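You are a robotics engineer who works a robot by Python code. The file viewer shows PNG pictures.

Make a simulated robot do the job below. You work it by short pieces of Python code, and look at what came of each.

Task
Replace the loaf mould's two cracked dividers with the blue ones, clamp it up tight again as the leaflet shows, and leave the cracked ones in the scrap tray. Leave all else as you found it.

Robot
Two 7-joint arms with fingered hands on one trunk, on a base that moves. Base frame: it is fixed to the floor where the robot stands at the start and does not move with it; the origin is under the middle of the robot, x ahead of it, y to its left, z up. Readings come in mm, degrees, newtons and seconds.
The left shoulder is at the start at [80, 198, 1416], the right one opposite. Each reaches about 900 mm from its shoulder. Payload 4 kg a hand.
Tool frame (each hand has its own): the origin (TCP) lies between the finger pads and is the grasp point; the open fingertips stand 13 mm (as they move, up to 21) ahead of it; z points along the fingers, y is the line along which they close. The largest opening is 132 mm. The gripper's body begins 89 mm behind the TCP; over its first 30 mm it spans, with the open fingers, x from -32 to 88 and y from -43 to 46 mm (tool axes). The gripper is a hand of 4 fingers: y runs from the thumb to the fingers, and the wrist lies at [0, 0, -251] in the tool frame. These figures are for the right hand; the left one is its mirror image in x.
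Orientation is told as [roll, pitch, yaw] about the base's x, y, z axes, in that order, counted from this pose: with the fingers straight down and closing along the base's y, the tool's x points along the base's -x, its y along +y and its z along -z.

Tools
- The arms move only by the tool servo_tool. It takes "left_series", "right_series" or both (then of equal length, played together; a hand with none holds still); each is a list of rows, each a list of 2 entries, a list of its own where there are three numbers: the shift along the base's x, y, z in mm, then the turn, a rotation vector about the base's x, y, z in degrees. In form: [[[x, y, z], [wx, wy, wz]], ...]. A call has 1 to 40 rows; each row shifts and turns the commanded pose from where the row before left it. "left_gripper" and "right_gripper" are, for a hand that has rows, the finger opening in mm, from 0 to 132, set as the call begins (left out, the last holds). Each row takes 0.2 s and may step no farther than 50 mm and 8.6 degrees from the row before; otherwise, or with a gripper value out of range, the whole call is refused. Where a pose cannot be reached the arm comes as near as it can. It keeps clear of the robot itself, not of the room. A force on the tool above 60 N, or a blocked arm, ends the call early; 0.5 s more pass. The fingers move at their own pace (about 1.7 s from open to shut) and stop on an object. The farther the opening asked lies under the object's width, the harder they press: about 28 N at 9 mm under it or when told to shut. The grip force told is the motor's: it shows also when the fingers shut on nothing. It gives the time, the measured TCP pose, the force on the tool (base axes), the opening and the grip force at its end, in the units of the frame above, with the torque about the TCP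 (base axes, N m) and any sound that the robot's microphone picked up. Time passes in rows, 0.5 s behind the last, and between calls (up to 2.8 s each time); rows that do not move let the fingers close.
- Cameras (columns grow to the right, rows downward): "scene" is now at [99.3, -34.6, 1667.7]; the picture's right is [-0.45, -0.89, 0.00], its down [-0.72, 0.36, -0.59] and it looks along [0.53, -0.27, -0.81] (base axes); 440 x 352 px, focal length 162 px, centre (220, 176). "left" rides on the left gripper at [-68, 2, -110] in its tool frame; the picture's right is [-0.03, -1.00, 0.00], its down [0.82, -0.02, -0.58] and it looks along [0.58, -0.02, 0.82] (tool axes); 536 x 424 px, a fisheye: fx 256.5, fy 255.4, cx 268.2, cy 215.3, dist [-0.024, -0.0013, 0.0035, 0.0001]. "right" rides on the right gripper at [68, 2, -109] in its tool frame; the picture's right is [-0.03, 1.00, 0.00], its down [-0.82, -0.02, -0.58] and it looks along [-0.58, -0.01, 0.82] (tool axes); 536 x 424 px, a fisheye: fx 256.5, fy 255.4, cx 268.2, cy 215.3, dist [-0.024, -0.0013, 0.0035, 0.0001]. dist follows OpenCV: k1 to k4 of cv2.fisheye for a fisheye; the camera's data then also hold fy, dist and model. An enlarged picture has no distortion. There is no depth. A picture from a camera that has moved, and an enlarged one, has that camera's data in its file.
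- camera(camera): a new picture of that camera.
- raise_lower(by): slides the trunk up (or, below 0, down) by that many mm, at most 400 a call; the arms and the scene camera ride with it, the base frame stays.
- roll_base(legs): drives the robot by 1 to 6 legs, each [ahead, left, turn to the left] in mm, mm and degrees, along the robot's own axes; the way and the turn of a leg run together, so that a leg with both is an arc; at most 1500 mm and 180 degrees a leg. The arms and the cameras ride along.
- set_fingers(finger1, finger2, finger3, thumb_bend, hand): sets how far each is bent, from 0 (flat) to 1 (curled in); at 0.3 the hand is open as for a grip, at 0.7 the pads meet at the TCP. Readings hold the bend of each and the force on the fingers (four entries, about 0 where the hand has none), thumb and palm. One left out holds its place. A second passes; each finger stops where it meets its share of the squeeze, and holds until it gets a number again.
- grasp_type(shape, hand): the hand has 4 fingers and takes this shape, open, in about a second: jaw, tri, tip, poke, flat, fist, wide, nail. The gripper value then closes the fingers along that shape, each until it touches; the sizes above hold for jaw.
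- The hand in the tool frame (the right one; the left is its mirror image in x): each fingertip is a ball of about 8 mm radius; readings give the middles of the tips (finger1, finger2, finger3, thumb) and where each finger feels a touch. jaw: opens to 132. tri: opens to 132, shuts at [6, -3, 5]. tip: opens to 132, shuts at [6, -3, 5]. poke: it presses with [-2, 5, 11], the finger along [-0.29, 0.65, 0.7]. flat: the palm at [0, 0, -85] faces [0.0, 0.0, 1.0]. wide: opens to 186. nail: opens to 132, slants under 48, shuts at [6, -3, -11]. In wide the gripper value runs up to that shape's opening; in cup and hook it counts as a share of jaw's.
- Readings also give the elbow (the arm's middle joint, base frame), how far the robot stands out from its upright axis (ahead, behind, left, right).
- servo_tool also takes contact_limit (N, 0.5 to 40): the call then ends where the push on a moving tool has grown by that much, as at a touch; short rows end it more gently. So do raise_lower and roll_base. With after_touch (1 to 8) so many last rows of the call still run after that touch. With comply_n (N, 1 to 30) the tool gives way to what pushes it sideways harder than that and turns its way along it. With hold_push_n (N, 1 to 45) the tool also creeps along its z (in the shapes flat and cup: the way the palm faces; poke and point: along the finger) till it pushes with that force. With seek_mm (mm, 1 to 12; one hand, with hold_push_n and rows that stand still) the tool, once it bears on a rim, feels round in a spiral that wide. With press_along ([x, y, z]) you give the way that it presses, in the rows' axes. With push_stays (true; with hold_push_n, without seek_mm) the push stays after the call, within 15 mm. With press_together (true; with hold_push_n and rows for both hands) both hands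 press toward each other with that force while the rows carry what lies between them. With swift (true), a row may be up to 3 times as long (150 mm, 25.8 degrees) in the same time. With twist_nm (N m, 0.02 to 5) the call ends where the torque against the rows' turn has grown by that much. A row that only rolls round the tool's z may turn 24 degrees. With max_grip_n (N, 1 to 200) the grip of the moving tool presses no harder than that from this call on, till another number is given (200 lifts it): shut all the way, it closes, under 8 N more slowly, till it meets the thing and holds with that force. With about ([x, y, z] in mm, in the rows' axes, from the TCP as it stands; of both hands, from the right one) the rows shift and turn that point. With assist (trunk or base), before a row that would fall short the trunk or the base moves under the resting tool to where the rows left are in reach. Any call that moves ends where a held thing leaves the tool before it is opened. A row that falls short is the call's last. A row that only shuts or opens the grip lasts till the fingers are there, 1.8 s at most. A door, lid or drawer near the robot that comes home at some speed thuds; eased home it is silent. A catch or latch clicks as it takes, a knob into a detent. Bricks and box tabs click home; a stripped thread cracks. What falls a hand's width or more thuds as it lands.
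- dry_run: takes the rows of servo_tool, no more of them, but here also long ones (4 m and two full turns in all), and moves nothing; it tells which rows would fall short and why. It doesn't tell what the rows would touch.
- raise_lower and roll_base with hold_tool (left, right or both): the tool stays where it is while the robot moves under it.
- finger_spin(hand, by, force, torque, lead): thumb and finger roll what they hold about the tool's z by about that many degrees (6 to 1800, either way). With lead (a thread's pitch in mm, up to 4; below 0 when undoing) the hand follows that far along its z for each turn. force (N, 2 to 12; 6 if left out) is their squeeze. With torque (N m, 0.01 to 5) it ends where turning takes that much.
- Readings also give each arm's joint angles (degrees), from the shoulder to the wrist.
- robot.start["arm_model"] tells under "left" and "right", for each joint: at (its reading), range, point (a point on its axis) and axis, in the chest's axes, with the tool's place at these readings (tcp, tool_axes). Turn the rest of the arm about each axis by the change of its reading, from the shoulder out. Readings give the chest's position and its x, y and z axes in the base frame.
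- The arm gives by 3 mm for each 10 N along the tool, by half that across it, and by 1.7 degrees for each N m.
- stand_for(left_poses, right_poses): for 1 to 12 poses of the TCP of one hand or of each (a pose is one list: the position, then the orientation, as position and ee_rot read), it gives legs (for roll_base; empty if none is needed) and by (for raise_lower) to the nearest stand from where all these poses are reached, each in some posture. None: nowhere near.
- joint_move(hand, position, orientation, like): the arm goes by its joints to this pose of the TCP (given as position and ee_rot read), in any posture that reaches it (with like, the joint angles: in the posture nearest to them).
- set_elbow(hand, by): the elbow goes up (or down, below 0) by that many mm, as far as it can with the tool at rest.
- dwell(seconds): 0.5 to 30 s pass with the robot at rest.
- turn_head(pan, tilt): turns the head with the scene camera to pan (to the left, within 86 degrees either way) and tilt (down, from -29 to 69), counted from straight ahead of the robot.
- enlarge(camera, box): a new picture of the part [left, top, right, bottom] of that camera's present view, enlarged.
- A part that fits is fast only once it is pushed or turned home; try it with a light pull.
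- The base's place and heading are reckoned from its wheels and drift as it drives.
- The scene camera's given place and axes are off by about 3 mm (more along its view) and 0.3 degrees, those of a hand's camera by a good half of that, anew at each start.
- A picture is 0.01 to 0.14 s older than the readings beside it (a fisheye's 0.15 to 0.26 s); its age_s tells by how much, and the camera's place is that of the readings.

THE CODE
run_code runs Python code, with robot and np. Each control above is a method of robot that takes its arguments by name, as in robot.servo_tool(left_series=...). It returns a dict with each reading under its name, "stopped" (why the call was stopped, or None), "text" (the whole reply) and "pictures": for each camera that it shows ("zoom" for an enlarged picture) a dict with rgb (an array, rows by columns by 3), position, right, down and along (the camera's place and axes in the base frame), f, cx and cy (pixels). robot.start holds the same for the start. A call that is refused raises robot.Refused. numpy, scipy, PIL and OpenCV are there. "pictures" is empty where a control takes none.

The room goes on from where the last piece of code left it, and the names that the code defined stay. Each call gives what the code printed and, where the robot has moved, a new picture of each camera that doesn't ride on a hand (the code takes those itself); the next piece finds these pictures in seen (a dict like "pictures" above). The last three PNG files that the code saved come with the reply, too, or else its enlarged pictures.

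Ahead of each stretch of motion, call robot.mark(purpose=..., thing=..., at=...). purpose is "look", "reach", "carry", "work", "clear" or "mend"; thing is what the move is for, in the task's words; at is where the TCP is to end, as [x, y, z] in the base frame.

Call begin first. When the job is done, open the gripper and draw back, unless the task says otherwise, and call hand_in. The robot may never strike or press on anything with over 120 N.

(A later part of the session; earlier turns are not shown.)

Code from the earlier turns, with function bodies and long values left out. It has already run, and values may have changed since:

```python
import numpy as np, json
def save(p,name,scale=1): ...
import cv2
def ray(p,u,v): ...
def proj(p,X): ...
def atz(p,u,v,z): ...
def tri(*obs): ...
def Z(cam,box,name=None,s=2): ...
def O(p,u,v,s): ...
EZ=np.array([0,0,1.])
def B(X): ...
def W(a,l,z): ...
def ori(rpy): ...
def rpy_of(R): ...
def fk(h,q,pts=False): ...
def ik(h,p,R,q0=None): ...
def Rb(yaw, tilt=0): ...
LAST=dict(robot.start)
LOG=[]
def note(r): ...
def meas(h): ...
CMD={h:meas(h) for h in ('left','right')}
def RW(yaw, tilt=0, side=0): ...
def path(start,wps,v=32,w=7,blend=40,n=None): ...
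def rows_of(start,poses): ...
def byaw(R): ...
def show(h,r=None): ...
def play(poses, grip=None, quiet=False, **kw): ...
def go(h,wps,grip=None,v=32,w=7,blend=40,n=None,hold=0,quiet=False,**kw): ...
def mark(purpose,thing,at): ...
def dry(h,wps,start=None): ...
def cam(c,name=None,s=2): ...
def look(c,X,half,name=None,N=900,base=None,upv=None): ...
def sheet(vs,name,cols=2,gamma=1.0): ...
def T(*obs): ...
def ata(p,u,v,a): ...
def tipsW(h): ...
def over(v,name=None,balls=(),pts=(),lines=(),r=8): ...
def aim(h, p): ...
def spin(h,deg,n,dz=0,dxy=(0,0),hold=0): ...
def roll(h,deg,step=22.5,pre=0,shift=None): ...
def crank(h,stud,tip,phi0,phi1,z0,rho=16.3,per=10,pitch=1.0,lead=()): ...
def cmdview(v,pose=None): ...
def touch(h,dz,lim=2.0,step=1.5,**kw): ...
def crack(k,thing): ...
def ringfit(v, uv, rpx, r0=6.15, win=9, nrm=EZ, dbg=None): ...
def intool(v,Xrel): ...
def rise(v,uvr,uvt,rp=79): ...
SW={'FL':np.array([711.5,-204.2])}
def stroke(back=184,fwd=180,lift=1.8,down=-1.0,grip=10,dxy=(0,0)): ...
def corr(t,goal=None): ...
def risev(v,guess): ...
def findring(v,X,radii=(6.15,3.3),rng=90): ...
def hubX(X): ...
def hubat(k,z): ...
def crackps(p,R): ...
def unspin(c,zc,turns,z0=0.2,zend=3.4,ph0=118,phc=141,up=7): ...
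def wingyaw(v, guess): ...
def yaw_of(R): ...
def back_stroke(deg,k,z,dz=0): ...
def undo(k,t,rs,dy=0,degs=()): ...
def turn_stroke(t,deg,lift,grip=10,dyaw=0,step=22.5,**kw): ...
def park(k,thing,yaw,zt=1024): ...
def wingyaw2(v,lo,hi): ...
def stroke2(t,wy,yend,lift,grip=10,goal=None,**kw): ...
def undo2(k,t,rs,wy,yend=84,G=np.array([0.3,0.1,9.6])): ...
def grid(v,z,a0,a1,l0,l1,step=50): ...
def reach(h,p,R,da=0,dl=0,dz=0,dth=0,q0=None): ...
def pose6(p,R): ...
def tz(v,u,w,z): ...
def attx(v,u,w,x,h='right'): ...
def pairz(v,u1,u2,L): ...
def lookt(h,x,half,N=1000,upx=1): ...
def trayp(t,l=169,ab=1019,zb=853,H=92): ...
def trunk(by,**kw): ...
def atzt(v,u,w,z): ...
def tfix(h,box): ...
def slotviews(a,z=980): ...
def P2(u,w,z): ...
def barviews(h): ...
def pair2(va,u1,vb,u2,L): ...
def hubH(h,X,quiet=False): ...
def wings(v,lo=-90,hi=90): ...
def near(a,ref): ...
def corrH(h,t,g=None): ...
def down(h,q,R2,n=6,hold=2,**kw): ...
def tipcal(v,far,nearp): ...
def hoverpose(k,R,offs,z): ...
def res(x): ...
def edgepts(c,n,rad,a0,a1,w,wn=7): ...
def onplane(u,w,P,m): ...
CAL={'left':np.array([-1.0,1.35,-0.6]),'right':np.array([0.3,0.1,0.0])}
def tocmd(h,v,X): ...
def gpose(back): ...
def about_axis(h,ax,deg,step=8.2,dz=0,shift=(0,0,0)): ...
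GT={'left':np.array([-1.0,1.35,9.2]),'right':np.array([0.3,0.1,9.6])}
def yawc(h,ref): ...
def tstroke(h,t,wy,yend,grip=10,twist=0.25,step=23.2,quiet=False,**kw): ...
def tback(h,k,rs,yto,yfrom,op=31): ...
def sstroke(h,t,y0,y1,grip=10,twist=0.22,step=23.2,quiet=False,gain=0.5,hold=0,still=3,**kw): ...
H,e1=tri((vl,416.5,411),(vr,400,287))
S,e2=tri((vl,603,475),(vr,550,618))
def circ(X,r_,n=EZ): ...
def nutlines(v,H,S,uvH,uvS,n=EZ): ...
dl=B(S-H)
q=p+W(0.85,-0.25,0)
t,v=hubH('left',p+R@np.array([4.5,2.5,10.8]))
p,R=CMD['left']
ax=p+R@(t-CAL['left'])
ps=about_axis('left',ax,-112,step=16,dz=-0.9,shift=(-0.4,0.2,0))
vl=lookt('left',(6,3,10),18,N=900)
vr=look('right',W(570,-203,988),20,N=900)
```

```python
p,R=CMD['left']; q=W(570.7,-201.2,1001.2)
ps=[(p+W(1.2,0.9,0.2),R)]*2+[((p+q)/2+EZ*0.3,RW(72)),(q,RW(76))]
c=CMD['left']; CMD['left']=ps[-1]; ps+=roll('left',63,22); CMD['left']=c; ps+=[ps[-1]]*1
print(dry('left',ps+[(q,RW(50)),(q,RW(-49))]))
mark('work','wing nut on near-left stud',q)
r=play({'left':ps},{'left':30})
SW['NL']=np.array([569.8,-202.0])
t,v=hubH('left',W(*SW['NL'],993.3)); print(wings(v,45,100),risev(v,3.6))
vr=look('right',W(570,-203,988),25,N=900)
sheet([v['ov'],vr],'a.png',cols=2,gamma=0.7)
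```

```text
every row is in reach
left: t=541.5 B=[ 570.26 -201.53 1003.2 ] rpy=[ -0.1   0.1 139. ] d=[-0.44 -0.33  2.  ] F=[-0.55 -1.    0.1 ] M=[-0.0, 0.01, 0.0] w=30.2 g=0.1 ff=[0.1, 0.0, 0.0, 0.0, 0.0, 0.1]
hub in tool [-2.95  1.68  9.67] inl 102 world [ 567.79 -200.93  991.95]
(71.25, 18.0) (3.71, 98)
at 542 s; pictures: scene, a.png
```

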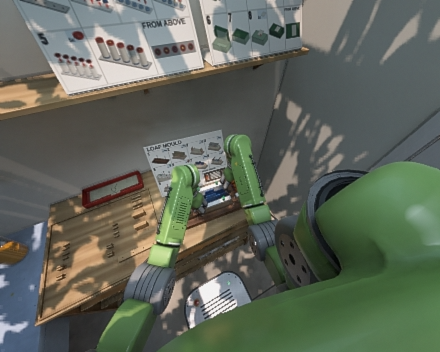

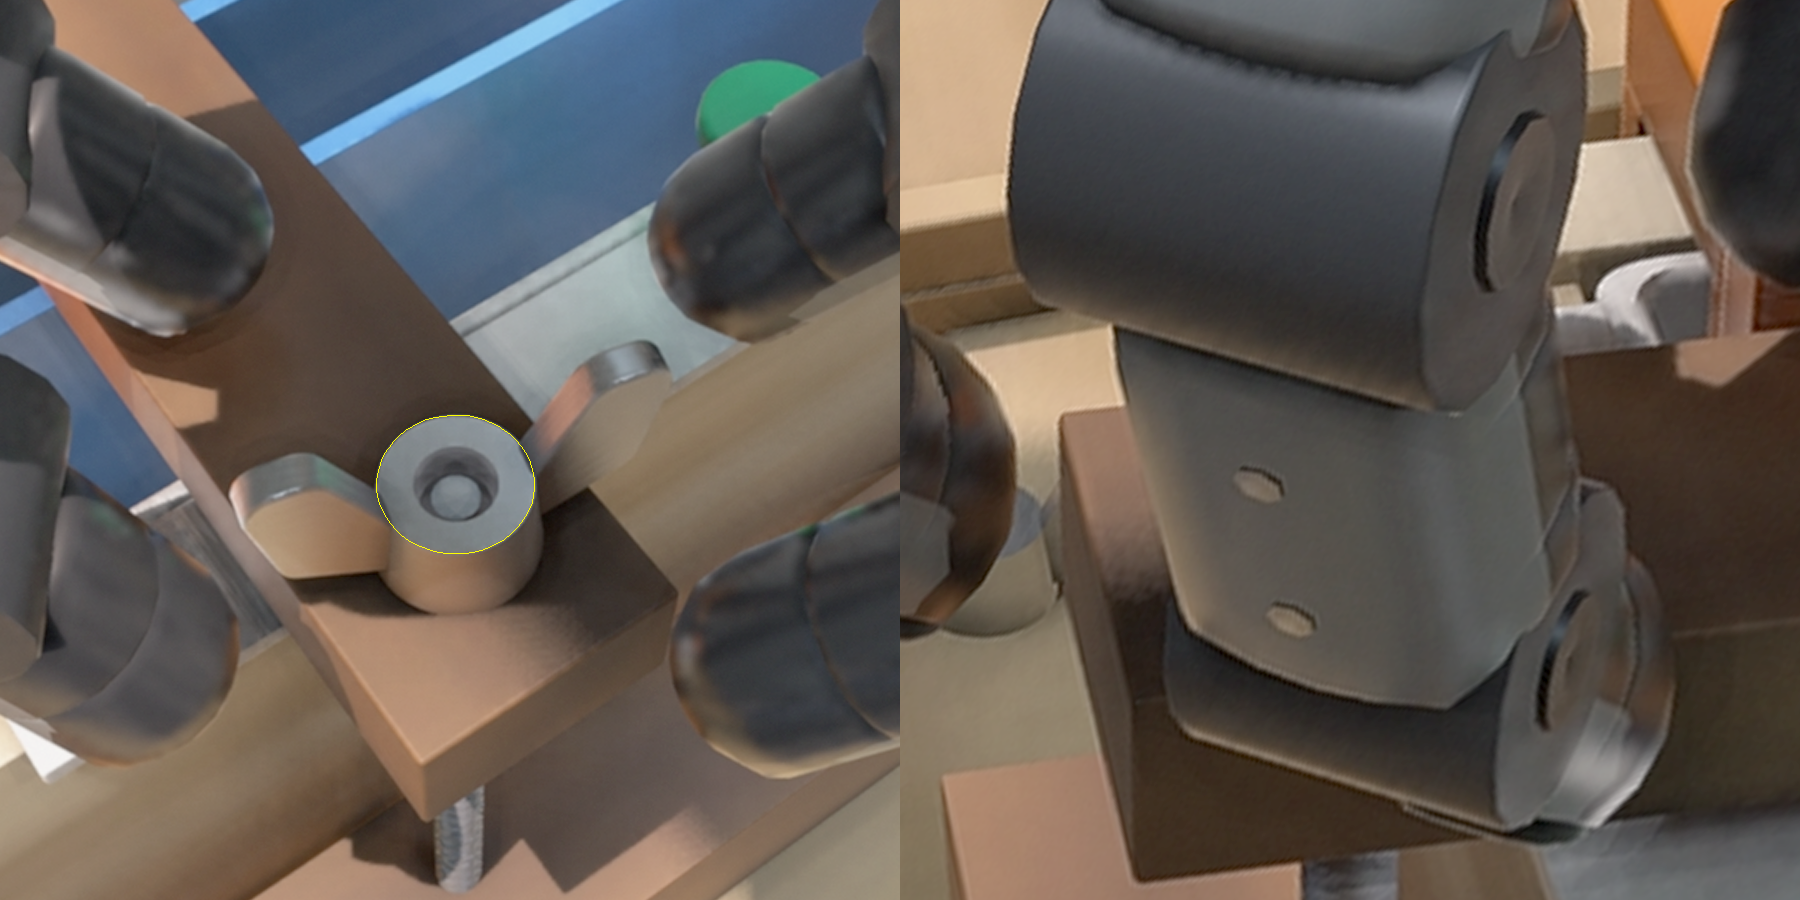

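```python
def tback(h,k,rs,yto,yfrom,op=30):
    y0=yawc(h,yfrom); ps=roll(h,yto-y0,23.6,pre=1); ps+=[ps[-1]]*1
    play({h:ps},{h:op},quiet=True)
    t,v=hubH(h,W(*SW[k],989+rs+(0.3 if h=='left' else 0)),quiet=True); a,s=wings(v,yto-85,yto-40)
    try: rr=risev(v,rs)
    except Exception as e: rr=(None,0)
    print('   hub',t,v['n'],'wings',a,s,'rise',rr); return t,v,a,s,rr
def rundown(h,k,t,rs,y0,y1,stop,first_gain=0.5):
    V=[]; g=first_gain
    while rs>stop:
        r=sstroke(h,t,y0,y1,step=23.6,gain=g); g=0.5; rs-=0.5
        f=B(r[h+'_ft_force'])
        if r['stopped'] or np.hypot(f[0],f[1])>6: print('check'); return None,rs,V
        t,v,wy,s,rr=tback(h,k,rs,y0,y1); V.append(v['ov'])
        if v['n']<65 or np.abs(t-GT[h]).max()>4 or rr[0] is None or abs(rr[0]-rs)>0.2: print('odd'); break
        rs=rr[0]
    return t,rs,V
SW['NL']=np.array([568.3,-201.3])
t,rs,V=rundown('left','NL',t,3.71,139,-49,1.0,first_gain=0.9)
sheet([cv2.resize(x,(500,500)) for x in V],'a.png',cols=3,gamma=0.7)
```

```text
left: t=544.4 B=[ 569.03 -200.97 1002.9 ] rpy=[ -0.4   0.3 -48.9] d=[-0.15 -0.7   2.32] F=[0.19 1.06 1.4 ] M=[0.01, 0.0, 0.01] w=0.1 g=4.6 ff=[0.0, 0.1, 0.0, 0.0, 0.1, 0.1]
   hub [-0.81  0.81  7.99] 102 wings 78.0 16.8 rise (3.21, 120)
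left: t=551.1 B=[ 570.08 -200.62 1004.9 ] rpy=[ -0.3   0.2 -49.1] d=[ 0.65 -0.49  3.6 ] F=[0.94 0.08 1.2 ] M=[-0.03, -0.03, 0.04] w=0.0 g=4.4 ff=[0.0, 0.1, 0.1, 0.0, 0.1, 0.1]
   hub [-0.98  1.41  9.35] 100 wings 76.5 16.7 rise (2.71, 120)
left: t=558.5 B=[ 570.07 -200.84 1004.5 ] rpy=[ -0.3   0.2 -48.8] d=[ 0.65 -0.69  3.58] F=[0.71 0.63 0.1 ] M=[0.04, 0.01, 0.03] w=0.1 g=4.6 ff=[0.0, 0.0, 0.0, 0.1, 0.1, 0.0]
   hub [-1.52  0.61 10.51] 100 wings 78.75 16.2 rise (2.21, 120)
left: t=564.2 B=[ 568.7  -200.46 1001.5 ] rpy=[  0.2   0.4 -49. ] d=[-0.77 -0.75  1.87] F=[ 0.97 -0.23 -0.2 ] M=[0.02, -0.04, 0.04] w=0.0 g=7.1 ff=[0.0, 0.0, 0.1, 0.1, 0.0, 0.0]
   hub [-0.76  1.15  8.73] 98 wings 77.25 16.7 rise (1.7, 120)
left: t=570.7 B=[ 569.96 -200.35 1004.2 ] rpy=[ -0.1   0.3 -48.7] d=[ 0.34 -0.63  4.45] F=[0.91 0.18 0.6 ] M=[0.0, 0.0, 0.05] w=0.0 g=4.8 ff=[0.0, 0.0, 0.1, 0.0, 0.1, 0.0]
   hub [-1.5   1.49  9.78] 98 wings 75.75 17.5 rise (1.19, 120)
left: t=577.7 B=[ 568.45 -200.89 1001.7 ] rpy=[  0.    0.2 -48.8] d=[-0.93 -1.29  2.66] F=[0.17 0.62 1.3 ] M=[0.01, -0.02, 0.05] w=0.0 g=4.8 ff=[0.1, 0.0, 0.1, 0.0, 0.1, 0.1]
   hub [-0.93  1.25  9.17] 98 wings 78.0 16.2 rise (0.72, 120)
at 581 s; pictures: scene, a.png
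```

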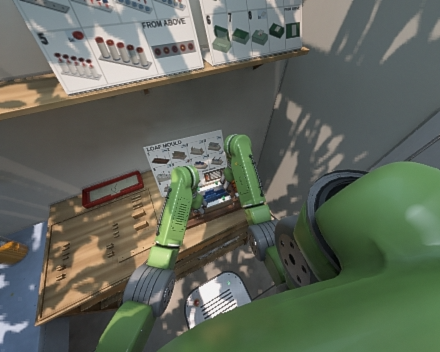

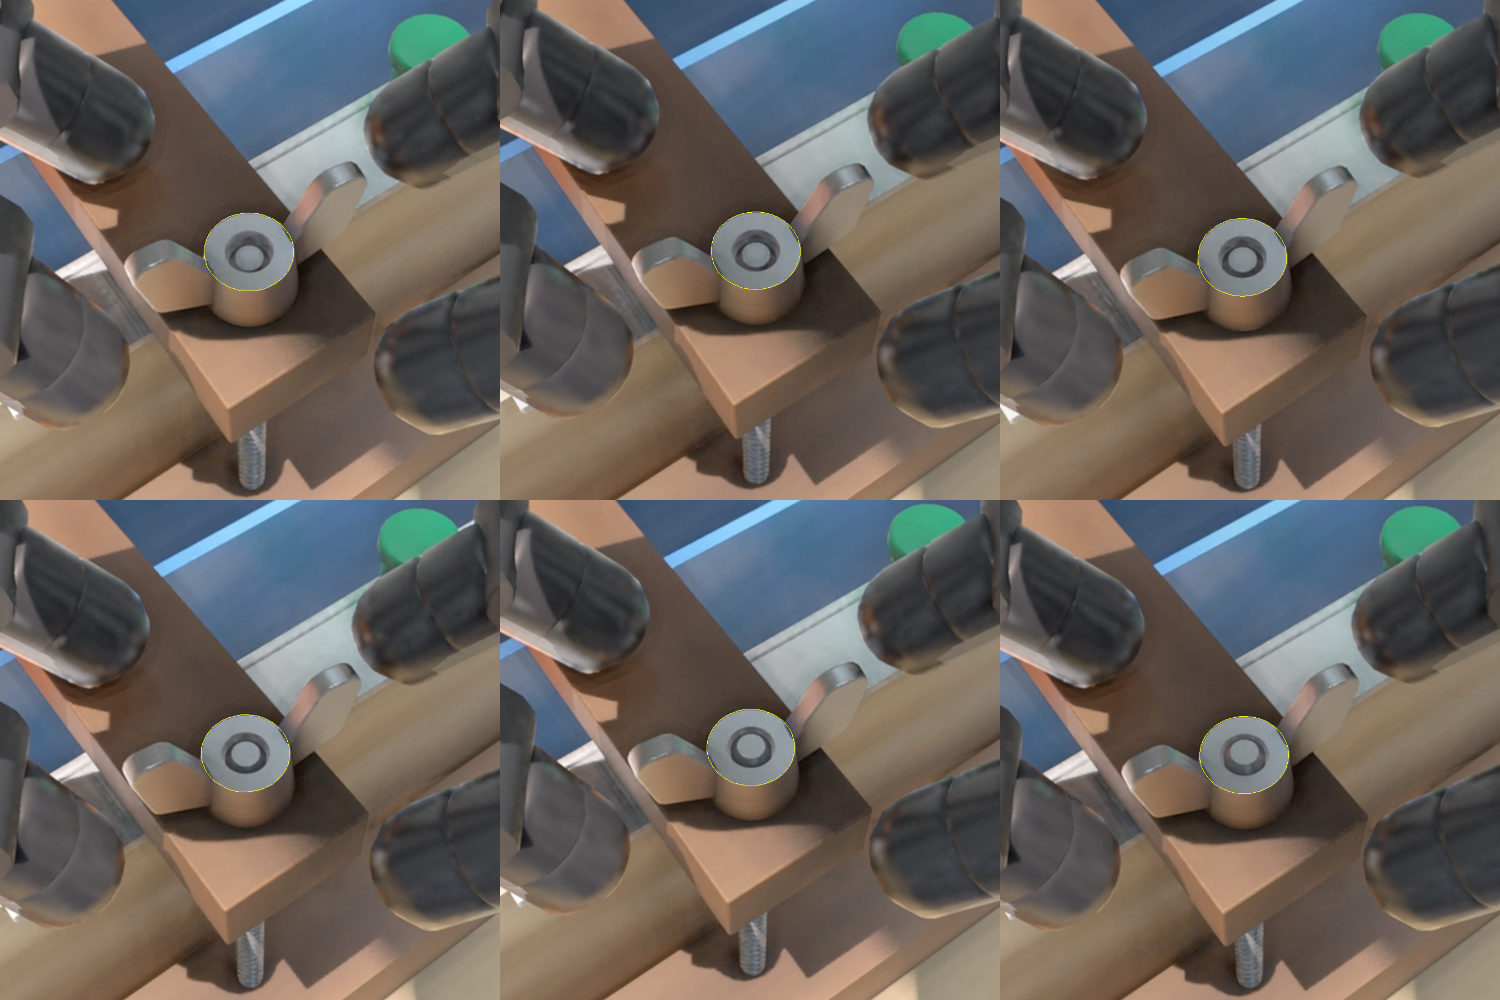

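```python
r=sstroke('left',t,139,-49,step=14.5,twist=0.25,hold=2,grip=14)
vm=lookt('left',(-1,1.4,9),30,N=900); vr=look('right',W(575,-200,975),45,N=900)
sheet([vm,vr],'a.png',cols=2,gamma=0.7)
```

```text
left: t=585.9 B=[ 568.79 -200.42 1001.4 ] rpy=[  0.3   0.  -48.9] d=[-0.66 -0.83  2.59] F=[ 1.74 -0.99 -0.3 ] M=[-0.02, -0.01, 0.01] w=0.0 g=14.1 ff=[0.0, 0.0, 0.0, 0.0, 0.0, 0.1]
at 586 s; pictures: scene, a.png
```

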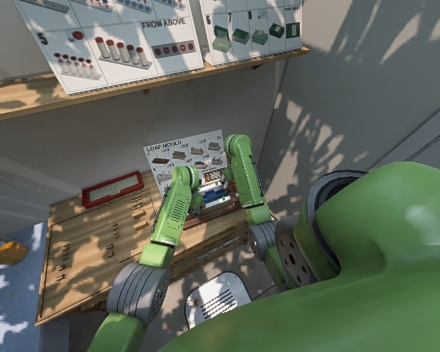

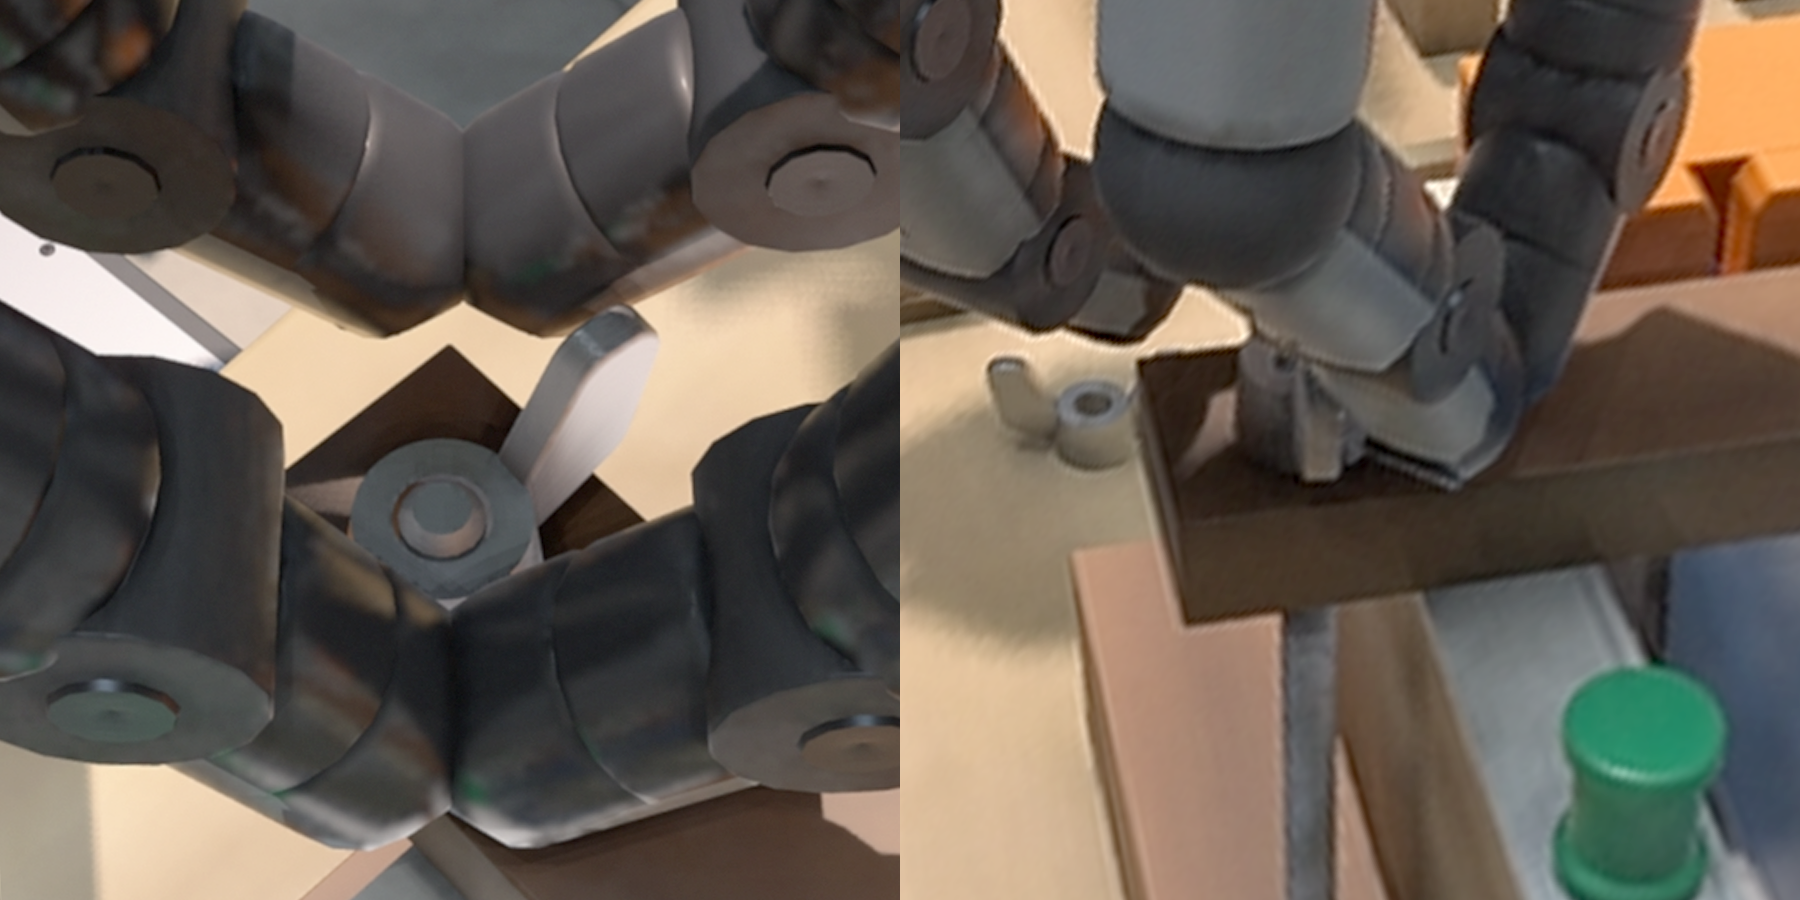

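```python
t,v,wy,s,rr=tback('left','NL',0.22,139,-49)
sheet([v['ov']],'b.png',cols=1,gamma=0.7)
if rr[0] is not None and abs(rr[0]-0.22)<0.15:
    r=sstroke('left',t,139,-49,step=10,twist=0.25,hold=2,grip=14)
    print(r['text'][:300])
    vm=lookt('left',(-1,1.4,9),30,N=900); vr=look('right',W(575,-200,975),45,N=900)
    sheet([vm,vr],'a.png',cols=2,gamma=0.7)
```

```text
hub [-0.44  2.42 10.49] 102 wings 74.25 17.4 rise (0.2, 119)
left: t=594.9 B=[ 571.19 -199.16  998.7 ] rpy=[ -0.1   0.1 -48.5] d=[1.88 1.02 1.17] F=[ 5.96  0.85 -0.4 ] M=[0.07, -0.01, 0.19] w=0.0 g=13.7 ff=[0.0, 0.1, 0.0, 0.1, 0.1, 0.0]
clock: 594.9
left_position: [444.4, -410.4, 998.7]
left_ee_rot: [-0.1, 0.1, -72.0]
left_ft_force: [5.8, -1.6, -0.4]
left_mean force: [5.95, -0.91, 0.15]
left_moment: [0.06, -0.04, 0.19]
left_width: 0.0
left_grasp_force: 13.7
left_shape: jaw
left_bend: [0.71, 0.7, 0.72, 0.71]
left_finger forces: [0.0
at 595 s; pictures: scene, b.png, a.png
```

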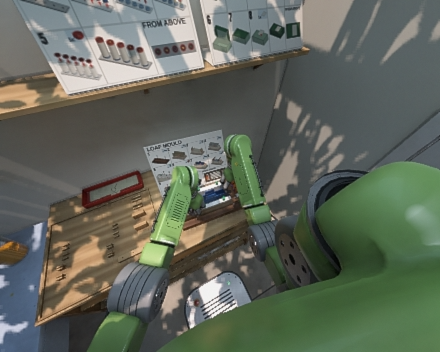

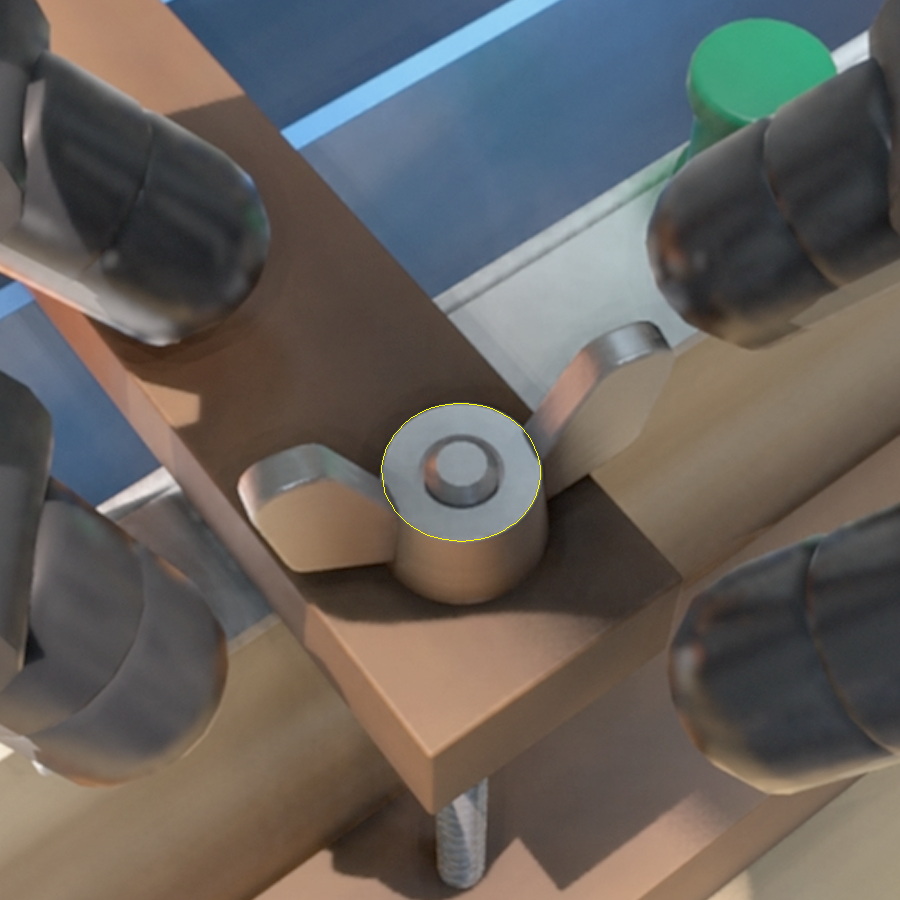

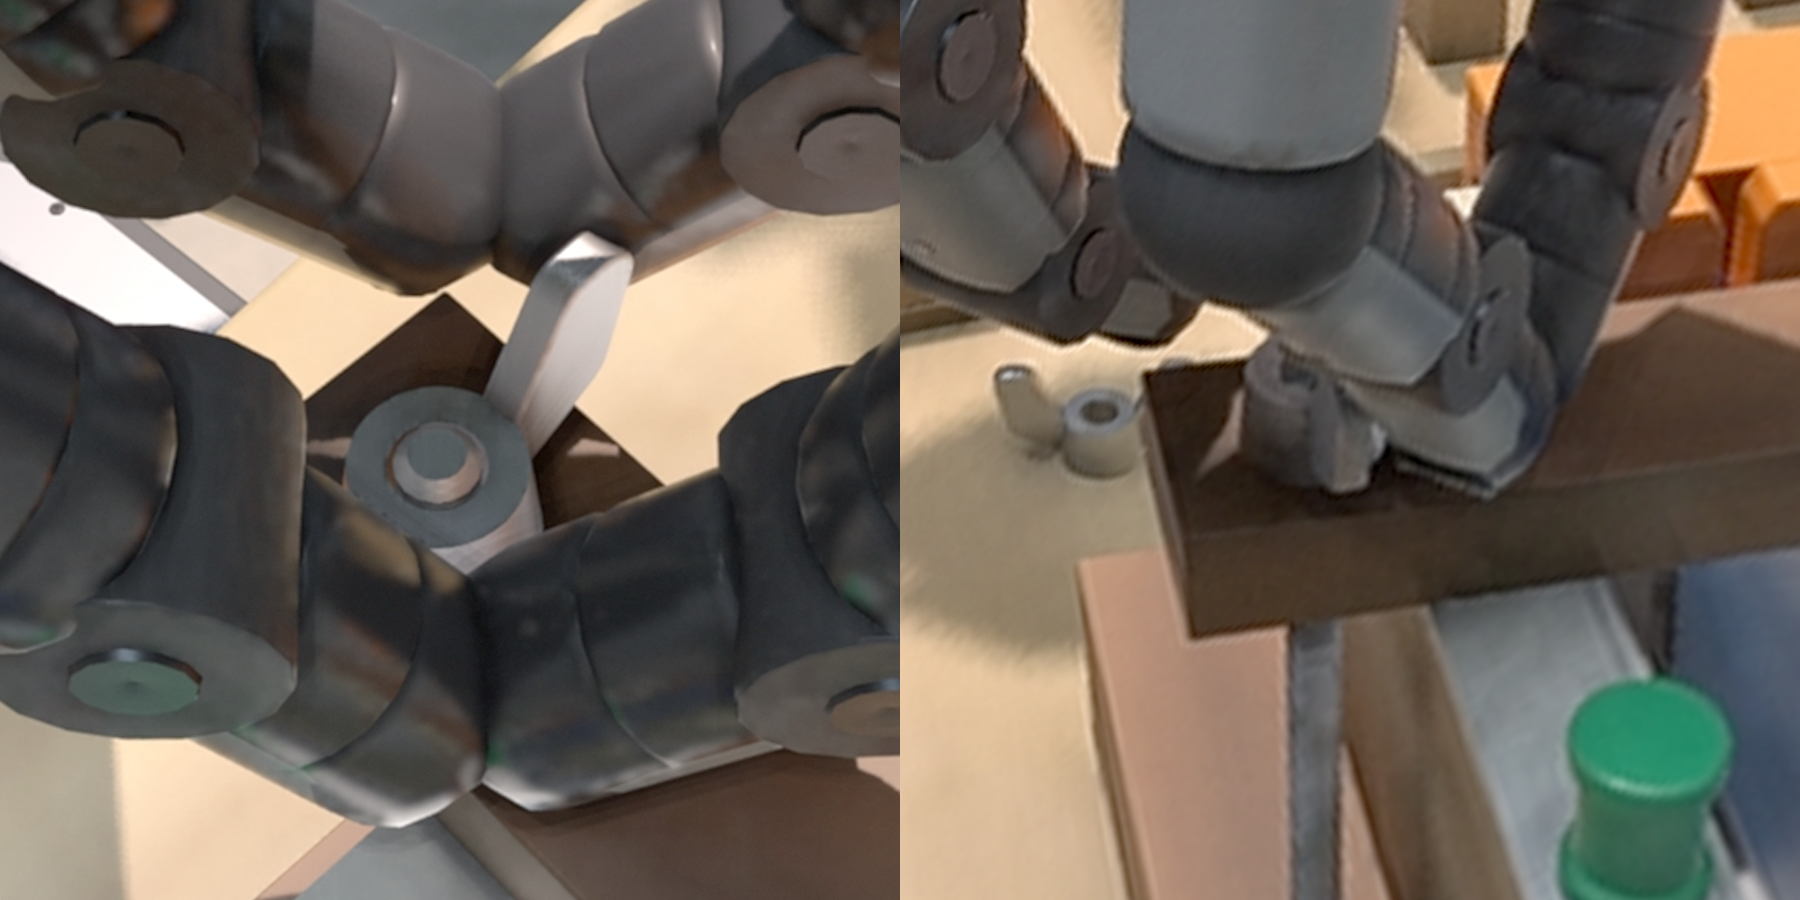

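```python
p,R=CMD['left']; q=p+W(1.4,-0.2,0)
ps=[(p+(q-p)*min(1,(i+1)/2),RW(-49-4*(i+1))) for i in range(3)]
r=play({'left':ps+[ps[-1]]*2},twist_nm=0.25); print(B(r['left_mean force']))
vm=lookt('left',(-1,1.4,9),30,N=900); sheet([vm],'a.png',cols=1,gamma=0.7)
```

```text
left: t=596.0 B=[ 571.05 -200.09 1000.8 ] rpy=[  0.1   0.2 -60.9] d=[0.34 0.28 3.27] F=[ 3.22  1.62 -0.7 ] M=[-0.01, -0.0, 0.21] w=0.0 g=13.8 ff=[0.1, 0.1, 0.0, 0.1, 0.0, 0.0]
[3.68 2.71 0.28]
at 596 s; pictures: scene, a.png
```

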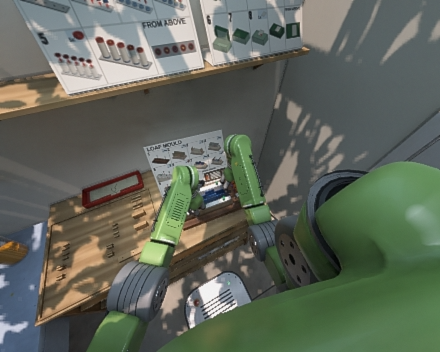

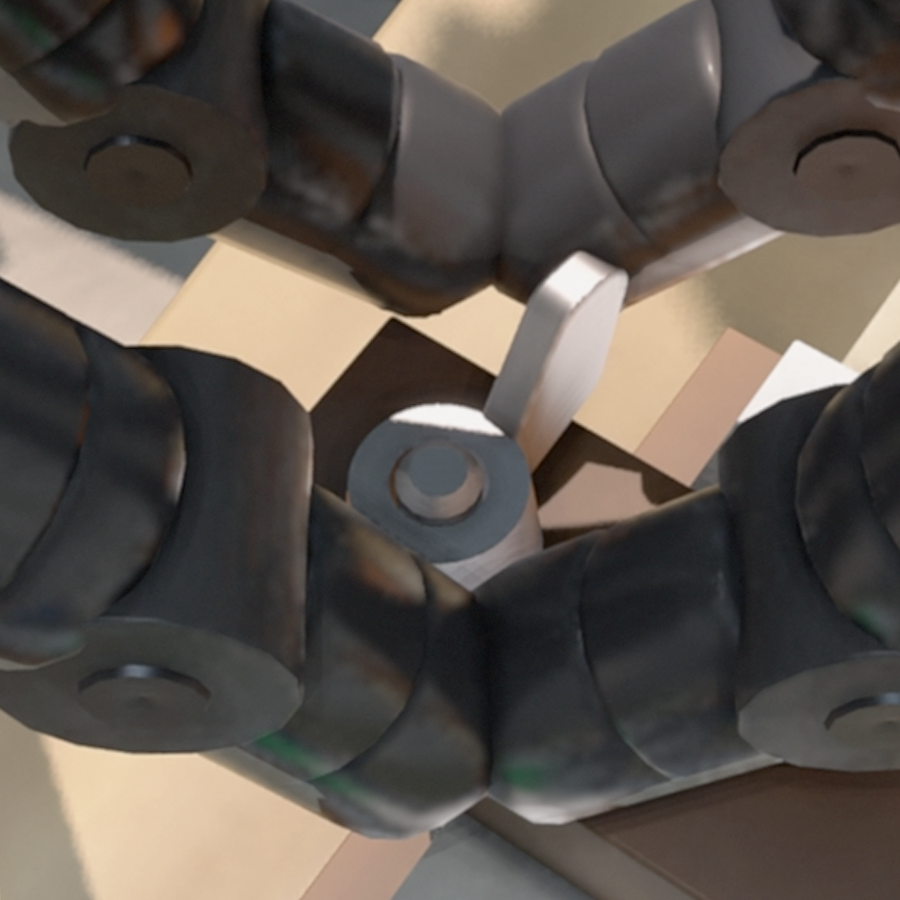

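```python
for r_ in LOG:
    for h in ('right','left'):
        m=r_.get(h+'_moment'); 
        if m is None: continue
        P=B(r_[h+'_position'])
        if (abs(m[2])>0.085 and 990<P[2]<1012) or (r_['stopped'] and 'torq' in str(r_['stopped'])):
            print(r_['clock'],h,P.round(1),r_[h+'_ee_rot'],m,r_[h+'_ft_force'],r_[h+'_grasp_force'],r_['stopped'],r_.get('sound'))
print([ (r_['clock'],r_.get('sound')) for r_ in LOG if r_.get('sound')])
print(rise.__doc__, [k for k in LAST if 'sound' in k or 'heard' in k])
```

```text
30.9 right [ 537.9 -208.5 1003.2] [0.0, -0.2, -114.2] [-0.02, 0.03, -0.14] [0.9, -1.4, 0.5] 0.9 None None
158.6 right [ 571.5 -406.6 1003.8] [-0.1, 0.1, -24.0] [-0.05, 0.0, -0.09] [-1.7, -3.5, 0.6] 1.3 None None
594.9 left [ 571.2 -199.2  998.7] [-0.1, 0.1, -72.0] [0.06, -0.04, 0.19] [5.8, -1.6, -0.4] 13.7 None None
596.0 left [ 571.  -200.1 1000.8] [0.1, 0.2, -84.4] [-0.01, 0.0, 0.21] [3.6, 0.2, -0.7] 13.8 None None
[]
None []
at 596 s; pictures: none, as the robot has not moved
```

```python
for r_ in LOG:
    if 20<r_['clock']<60:
        h='right'; print(r_['clock'],B(r_[h+'_position']).round(1),round(r_[h+'_ee_rot'][2]+23.5,1),r_[h+'_moment'],r_[h+'_ft_force'],r_[h+'_width'],r_[h+'_grasp_force'],r_[h+'_finger forces'],r_['stopped'])
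```

```text
22.7 [ 576.4 -202.3 1001.9] -90.6 [0.01, 0.0, 0.01] [-0.1, 0.5, 0.6] 31.5 0.0 [0.1, 0.0, 0.0, 0.0, 0.0, 0.1] None
30.9 [ 537.9 -208.5 1003.2] -90.7 [-0.02, 0.03, -0.14] [0.9, -1.4, 0.5] 58.4 0.9 [2.3, 0.0, 0.0, 0.1, 0.0, 0.1] None
40.5 [ 536.9 -209.  1008.7] -90.6 [-0.01, 0.0, 0.0] [0.1, -0.1, 0.2] 55.3 0.1 [0.1, 0.0, 0.0, 0.1, 0.0, 0.0] None
43.6 [ 575.7 -203.1 1008.2] -90.6 [0.02, 0.03, -0.02] [0.4, -0.3, 0.6] 55.3 0.1 [0.1, 0.0, 0.0, 0.1, 0.0, 0.0] None
46.4 [ 575.4 -203.2 1008.2] -90.6 [0.0, 0.01, 0.01] [0.0, 0.1, 0.1] 15.6 0.0 [0.0, 0.0, 0.1, 0.0, 0.0, 0.1] None
47.6 [ 576.  -201.7 1003.6] -90.6 [-0.03, -0.01, -0.02] [-0.2, -0.4, -0.1] 0.0 8.4 [9.5, 9.4, 9.4, 0.1, 9.1, 0.1] None
48.9 [ 575.5 -202.8 1006.6] -90.6 [0.02, -0.04, 0.0] [1.0, -0.6, -0.4] 0.0 8.5 [8.1, 7.3, 7.6, 0.0, 7.5, 0.0] None
53.5 [516.4 -52.1 875.5] -0.4 [0.02, 0.02, -0.02] [-0.3, 0.5, -0.3] 0.0 8.4 [8.3, 7.4, 7.0, 0.0, 8.2, 0.0] None
54.8 [518.8 -53.1 868.6] -0.4 [0.0, 0.0, 0.02] [-0.8, 0.9, 0.6] 0.0 8.2 [8.3, 7.3, 6.9, 0.0, 8.3, 0.0] None
55.9 [519.4 -51.1 870.3] -0.4 [0.01, 0.01, -0.02] [0.8, 0.9, -0.2] 0.0 10.4 [9.9, 7.9, 7.5, 0.1, 9.7, 0.1] stopped in row 3 (right hand): the force on the tool changed by as much as was asked; the commanded pose now lies on the row's line, as far along as the tool got
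57.4 [519.8 -53.7 870.1] -0.4 [0.0, -0.03, 0.01] [-0.1, 0.3, 0.0] 30.0 0.1 [0.0, 0.0, 0.0, 0.0, 0.0, 0.1] None
at 596 s; pictures: none, as the robot has not moved
```

```python
p,R=CMD['left']; q=p+W(0.8,0.6,0)
ps=[(p+(q-p)*min(1,(i+1)/2),RW(-61-5.6*(i+1))) for i in range(3)]
print(dry('left',ps))
r=play({'left':ps+[ps[-1]]*2},twist_nm=0.18); print(B(r['left_mean force']),LAST['left_joint angles'])
vm=lookt('left',(-1,1.4,9),30,N=900); sheet([vm],'a.png',cols=1,gamma=0.7)
```

```text
every row is in reach
left: t=597.2 B=[ 572.44 -200.03 1000.2 ] rpy=[  0.    0.3 -77.5] d=[ 0.93 -0.26  2.67] F=[ 4.51 -0.33 -0.1 ] M=[0.02, 0.02, 0.24] w=0.0 g=13.8 ff=[0.1, 0.0, 0.0, 0.0, 0.0, 0.0]
[4.09 0.38 0.01] [-37.4, -11.8, 85.9, 22.3, 139.5, 118.8, -170.1]
at 597 s; pictures: scene, a.png
```

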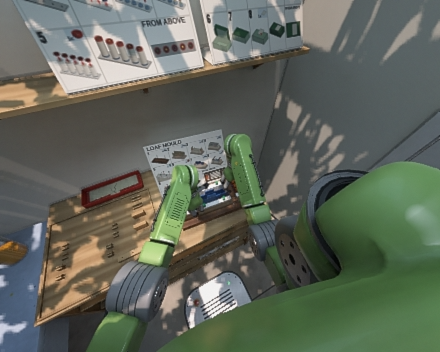

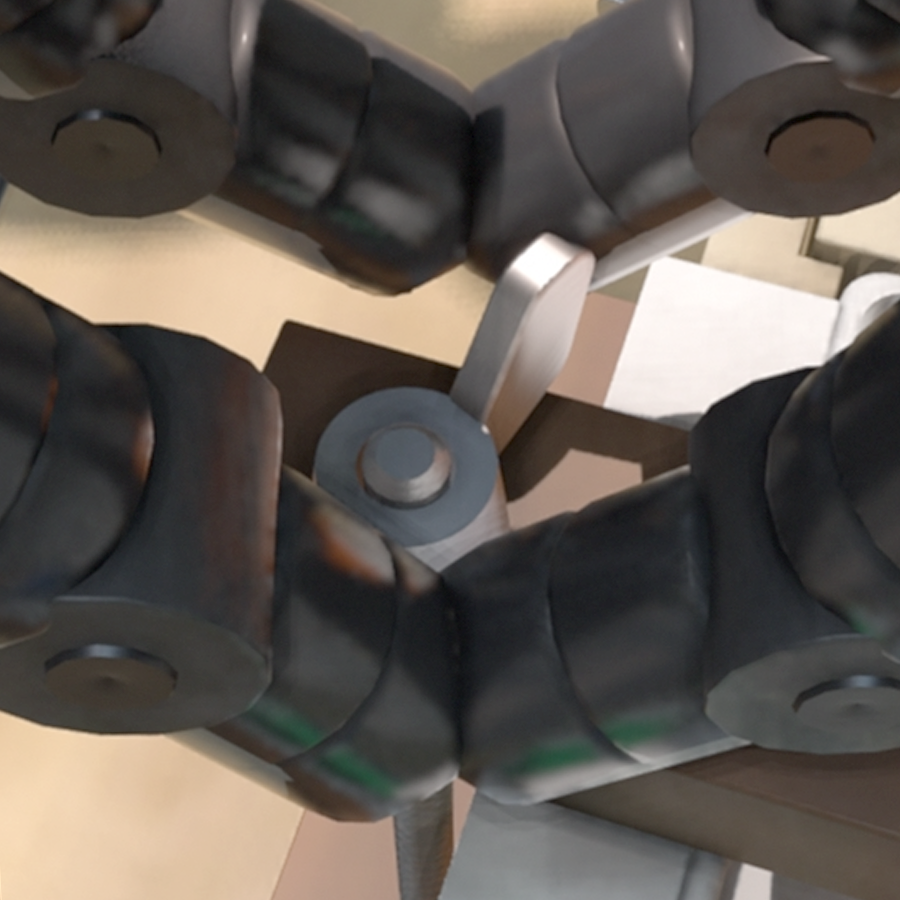

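```python
def tback(h,k,rs,yto,yfrom,op=30,unload=0):
    y0=yawc(h,yfrom); c=CMD[h]; ps=[]
    if unload:
        ps=[(c[0],RW(y0+unload))]; CMD[h]=ps[-1]; y0+=unload
    ps+=roll(h,yto-y0,23.6,pre=1); ps+=[ps[-1]]*1; CMD[h]=c
    play({h:ps},{h:op},quiet=True)
    t,v=hubH(h,W(*SW[k],989+rs+(0.3 if h=='left' else 0)),quiet=True); a,s=wings(v,yto-85,yto-40)
    try: rr=risev(v,rs)
    except Exception as e: rr=(None,0)
    print('   hub',t,v['n'],'wings',a,s,'rise',rr); return t,v,a,s,rr
t,v,wy,s,rr=tback('left','NL',-0.2,120,-78,unload=8)
vr=look('right',W(575,-200,975),45,N=900)
sheet([v['ov'],vr],'a.png',cols=2,gamma=0.7)
```

```text
hub [-1.73  3.05  7.04] 98 wings 61.25 16.4 rise (-0.19, 120)
at 601 s; pictures: scene, a.png
```

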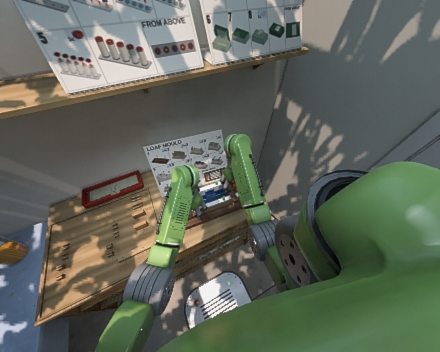

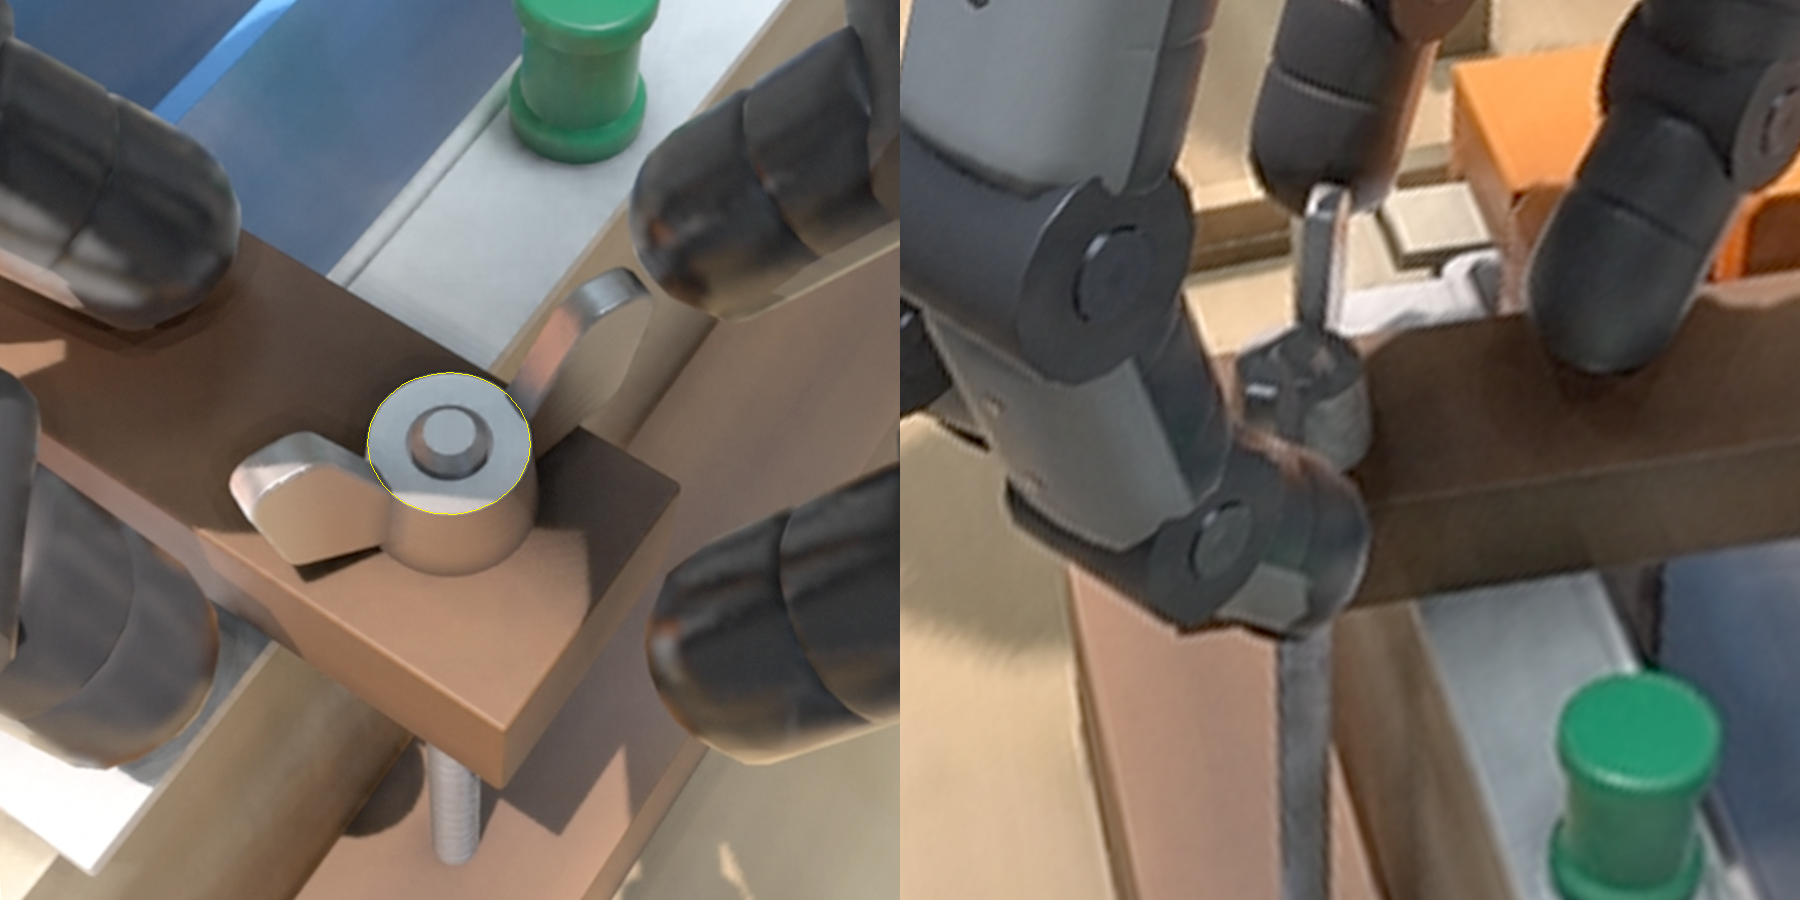

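```python
tb=t+np.array([-1.0,1.0,0])/0.8
r=sstroke('left',tb,120,15,step=8,twist=0.33,hold=2,grip=16,gain=0.8,contact_limit=8); print(B(r.get('left_mean force',r['left_ft_force'])))
vm=lookt('left',(-1,1.4,9),30,N=900); vr=look('right',W(575,-200,975),45,N=900)
sheet([vm,vr],'a.png',cols=2,gamma=0.7)
```

```text
left: t=604.8 B=[ 568.22 -196.85 1000.3 ] rpy=[ 0.2  0.  54.5] d=[0. 0. 0.] F=[-1.25  2.62  2.3 ] M=[0.01, -0.02, 0.03] w=0.0 g=15.7 ff=[0.0, 15.5, 14.0, 0.0, 0.0, 0.0] STOP:stopped in row 14 (left hand): the force on the tool changed by as much as was asked; the commanded pose now lies on the row's line, as far along as the tool got
[-1.25  2.62  2.3 ]
at 605 s; pictures: scene, a.png
```

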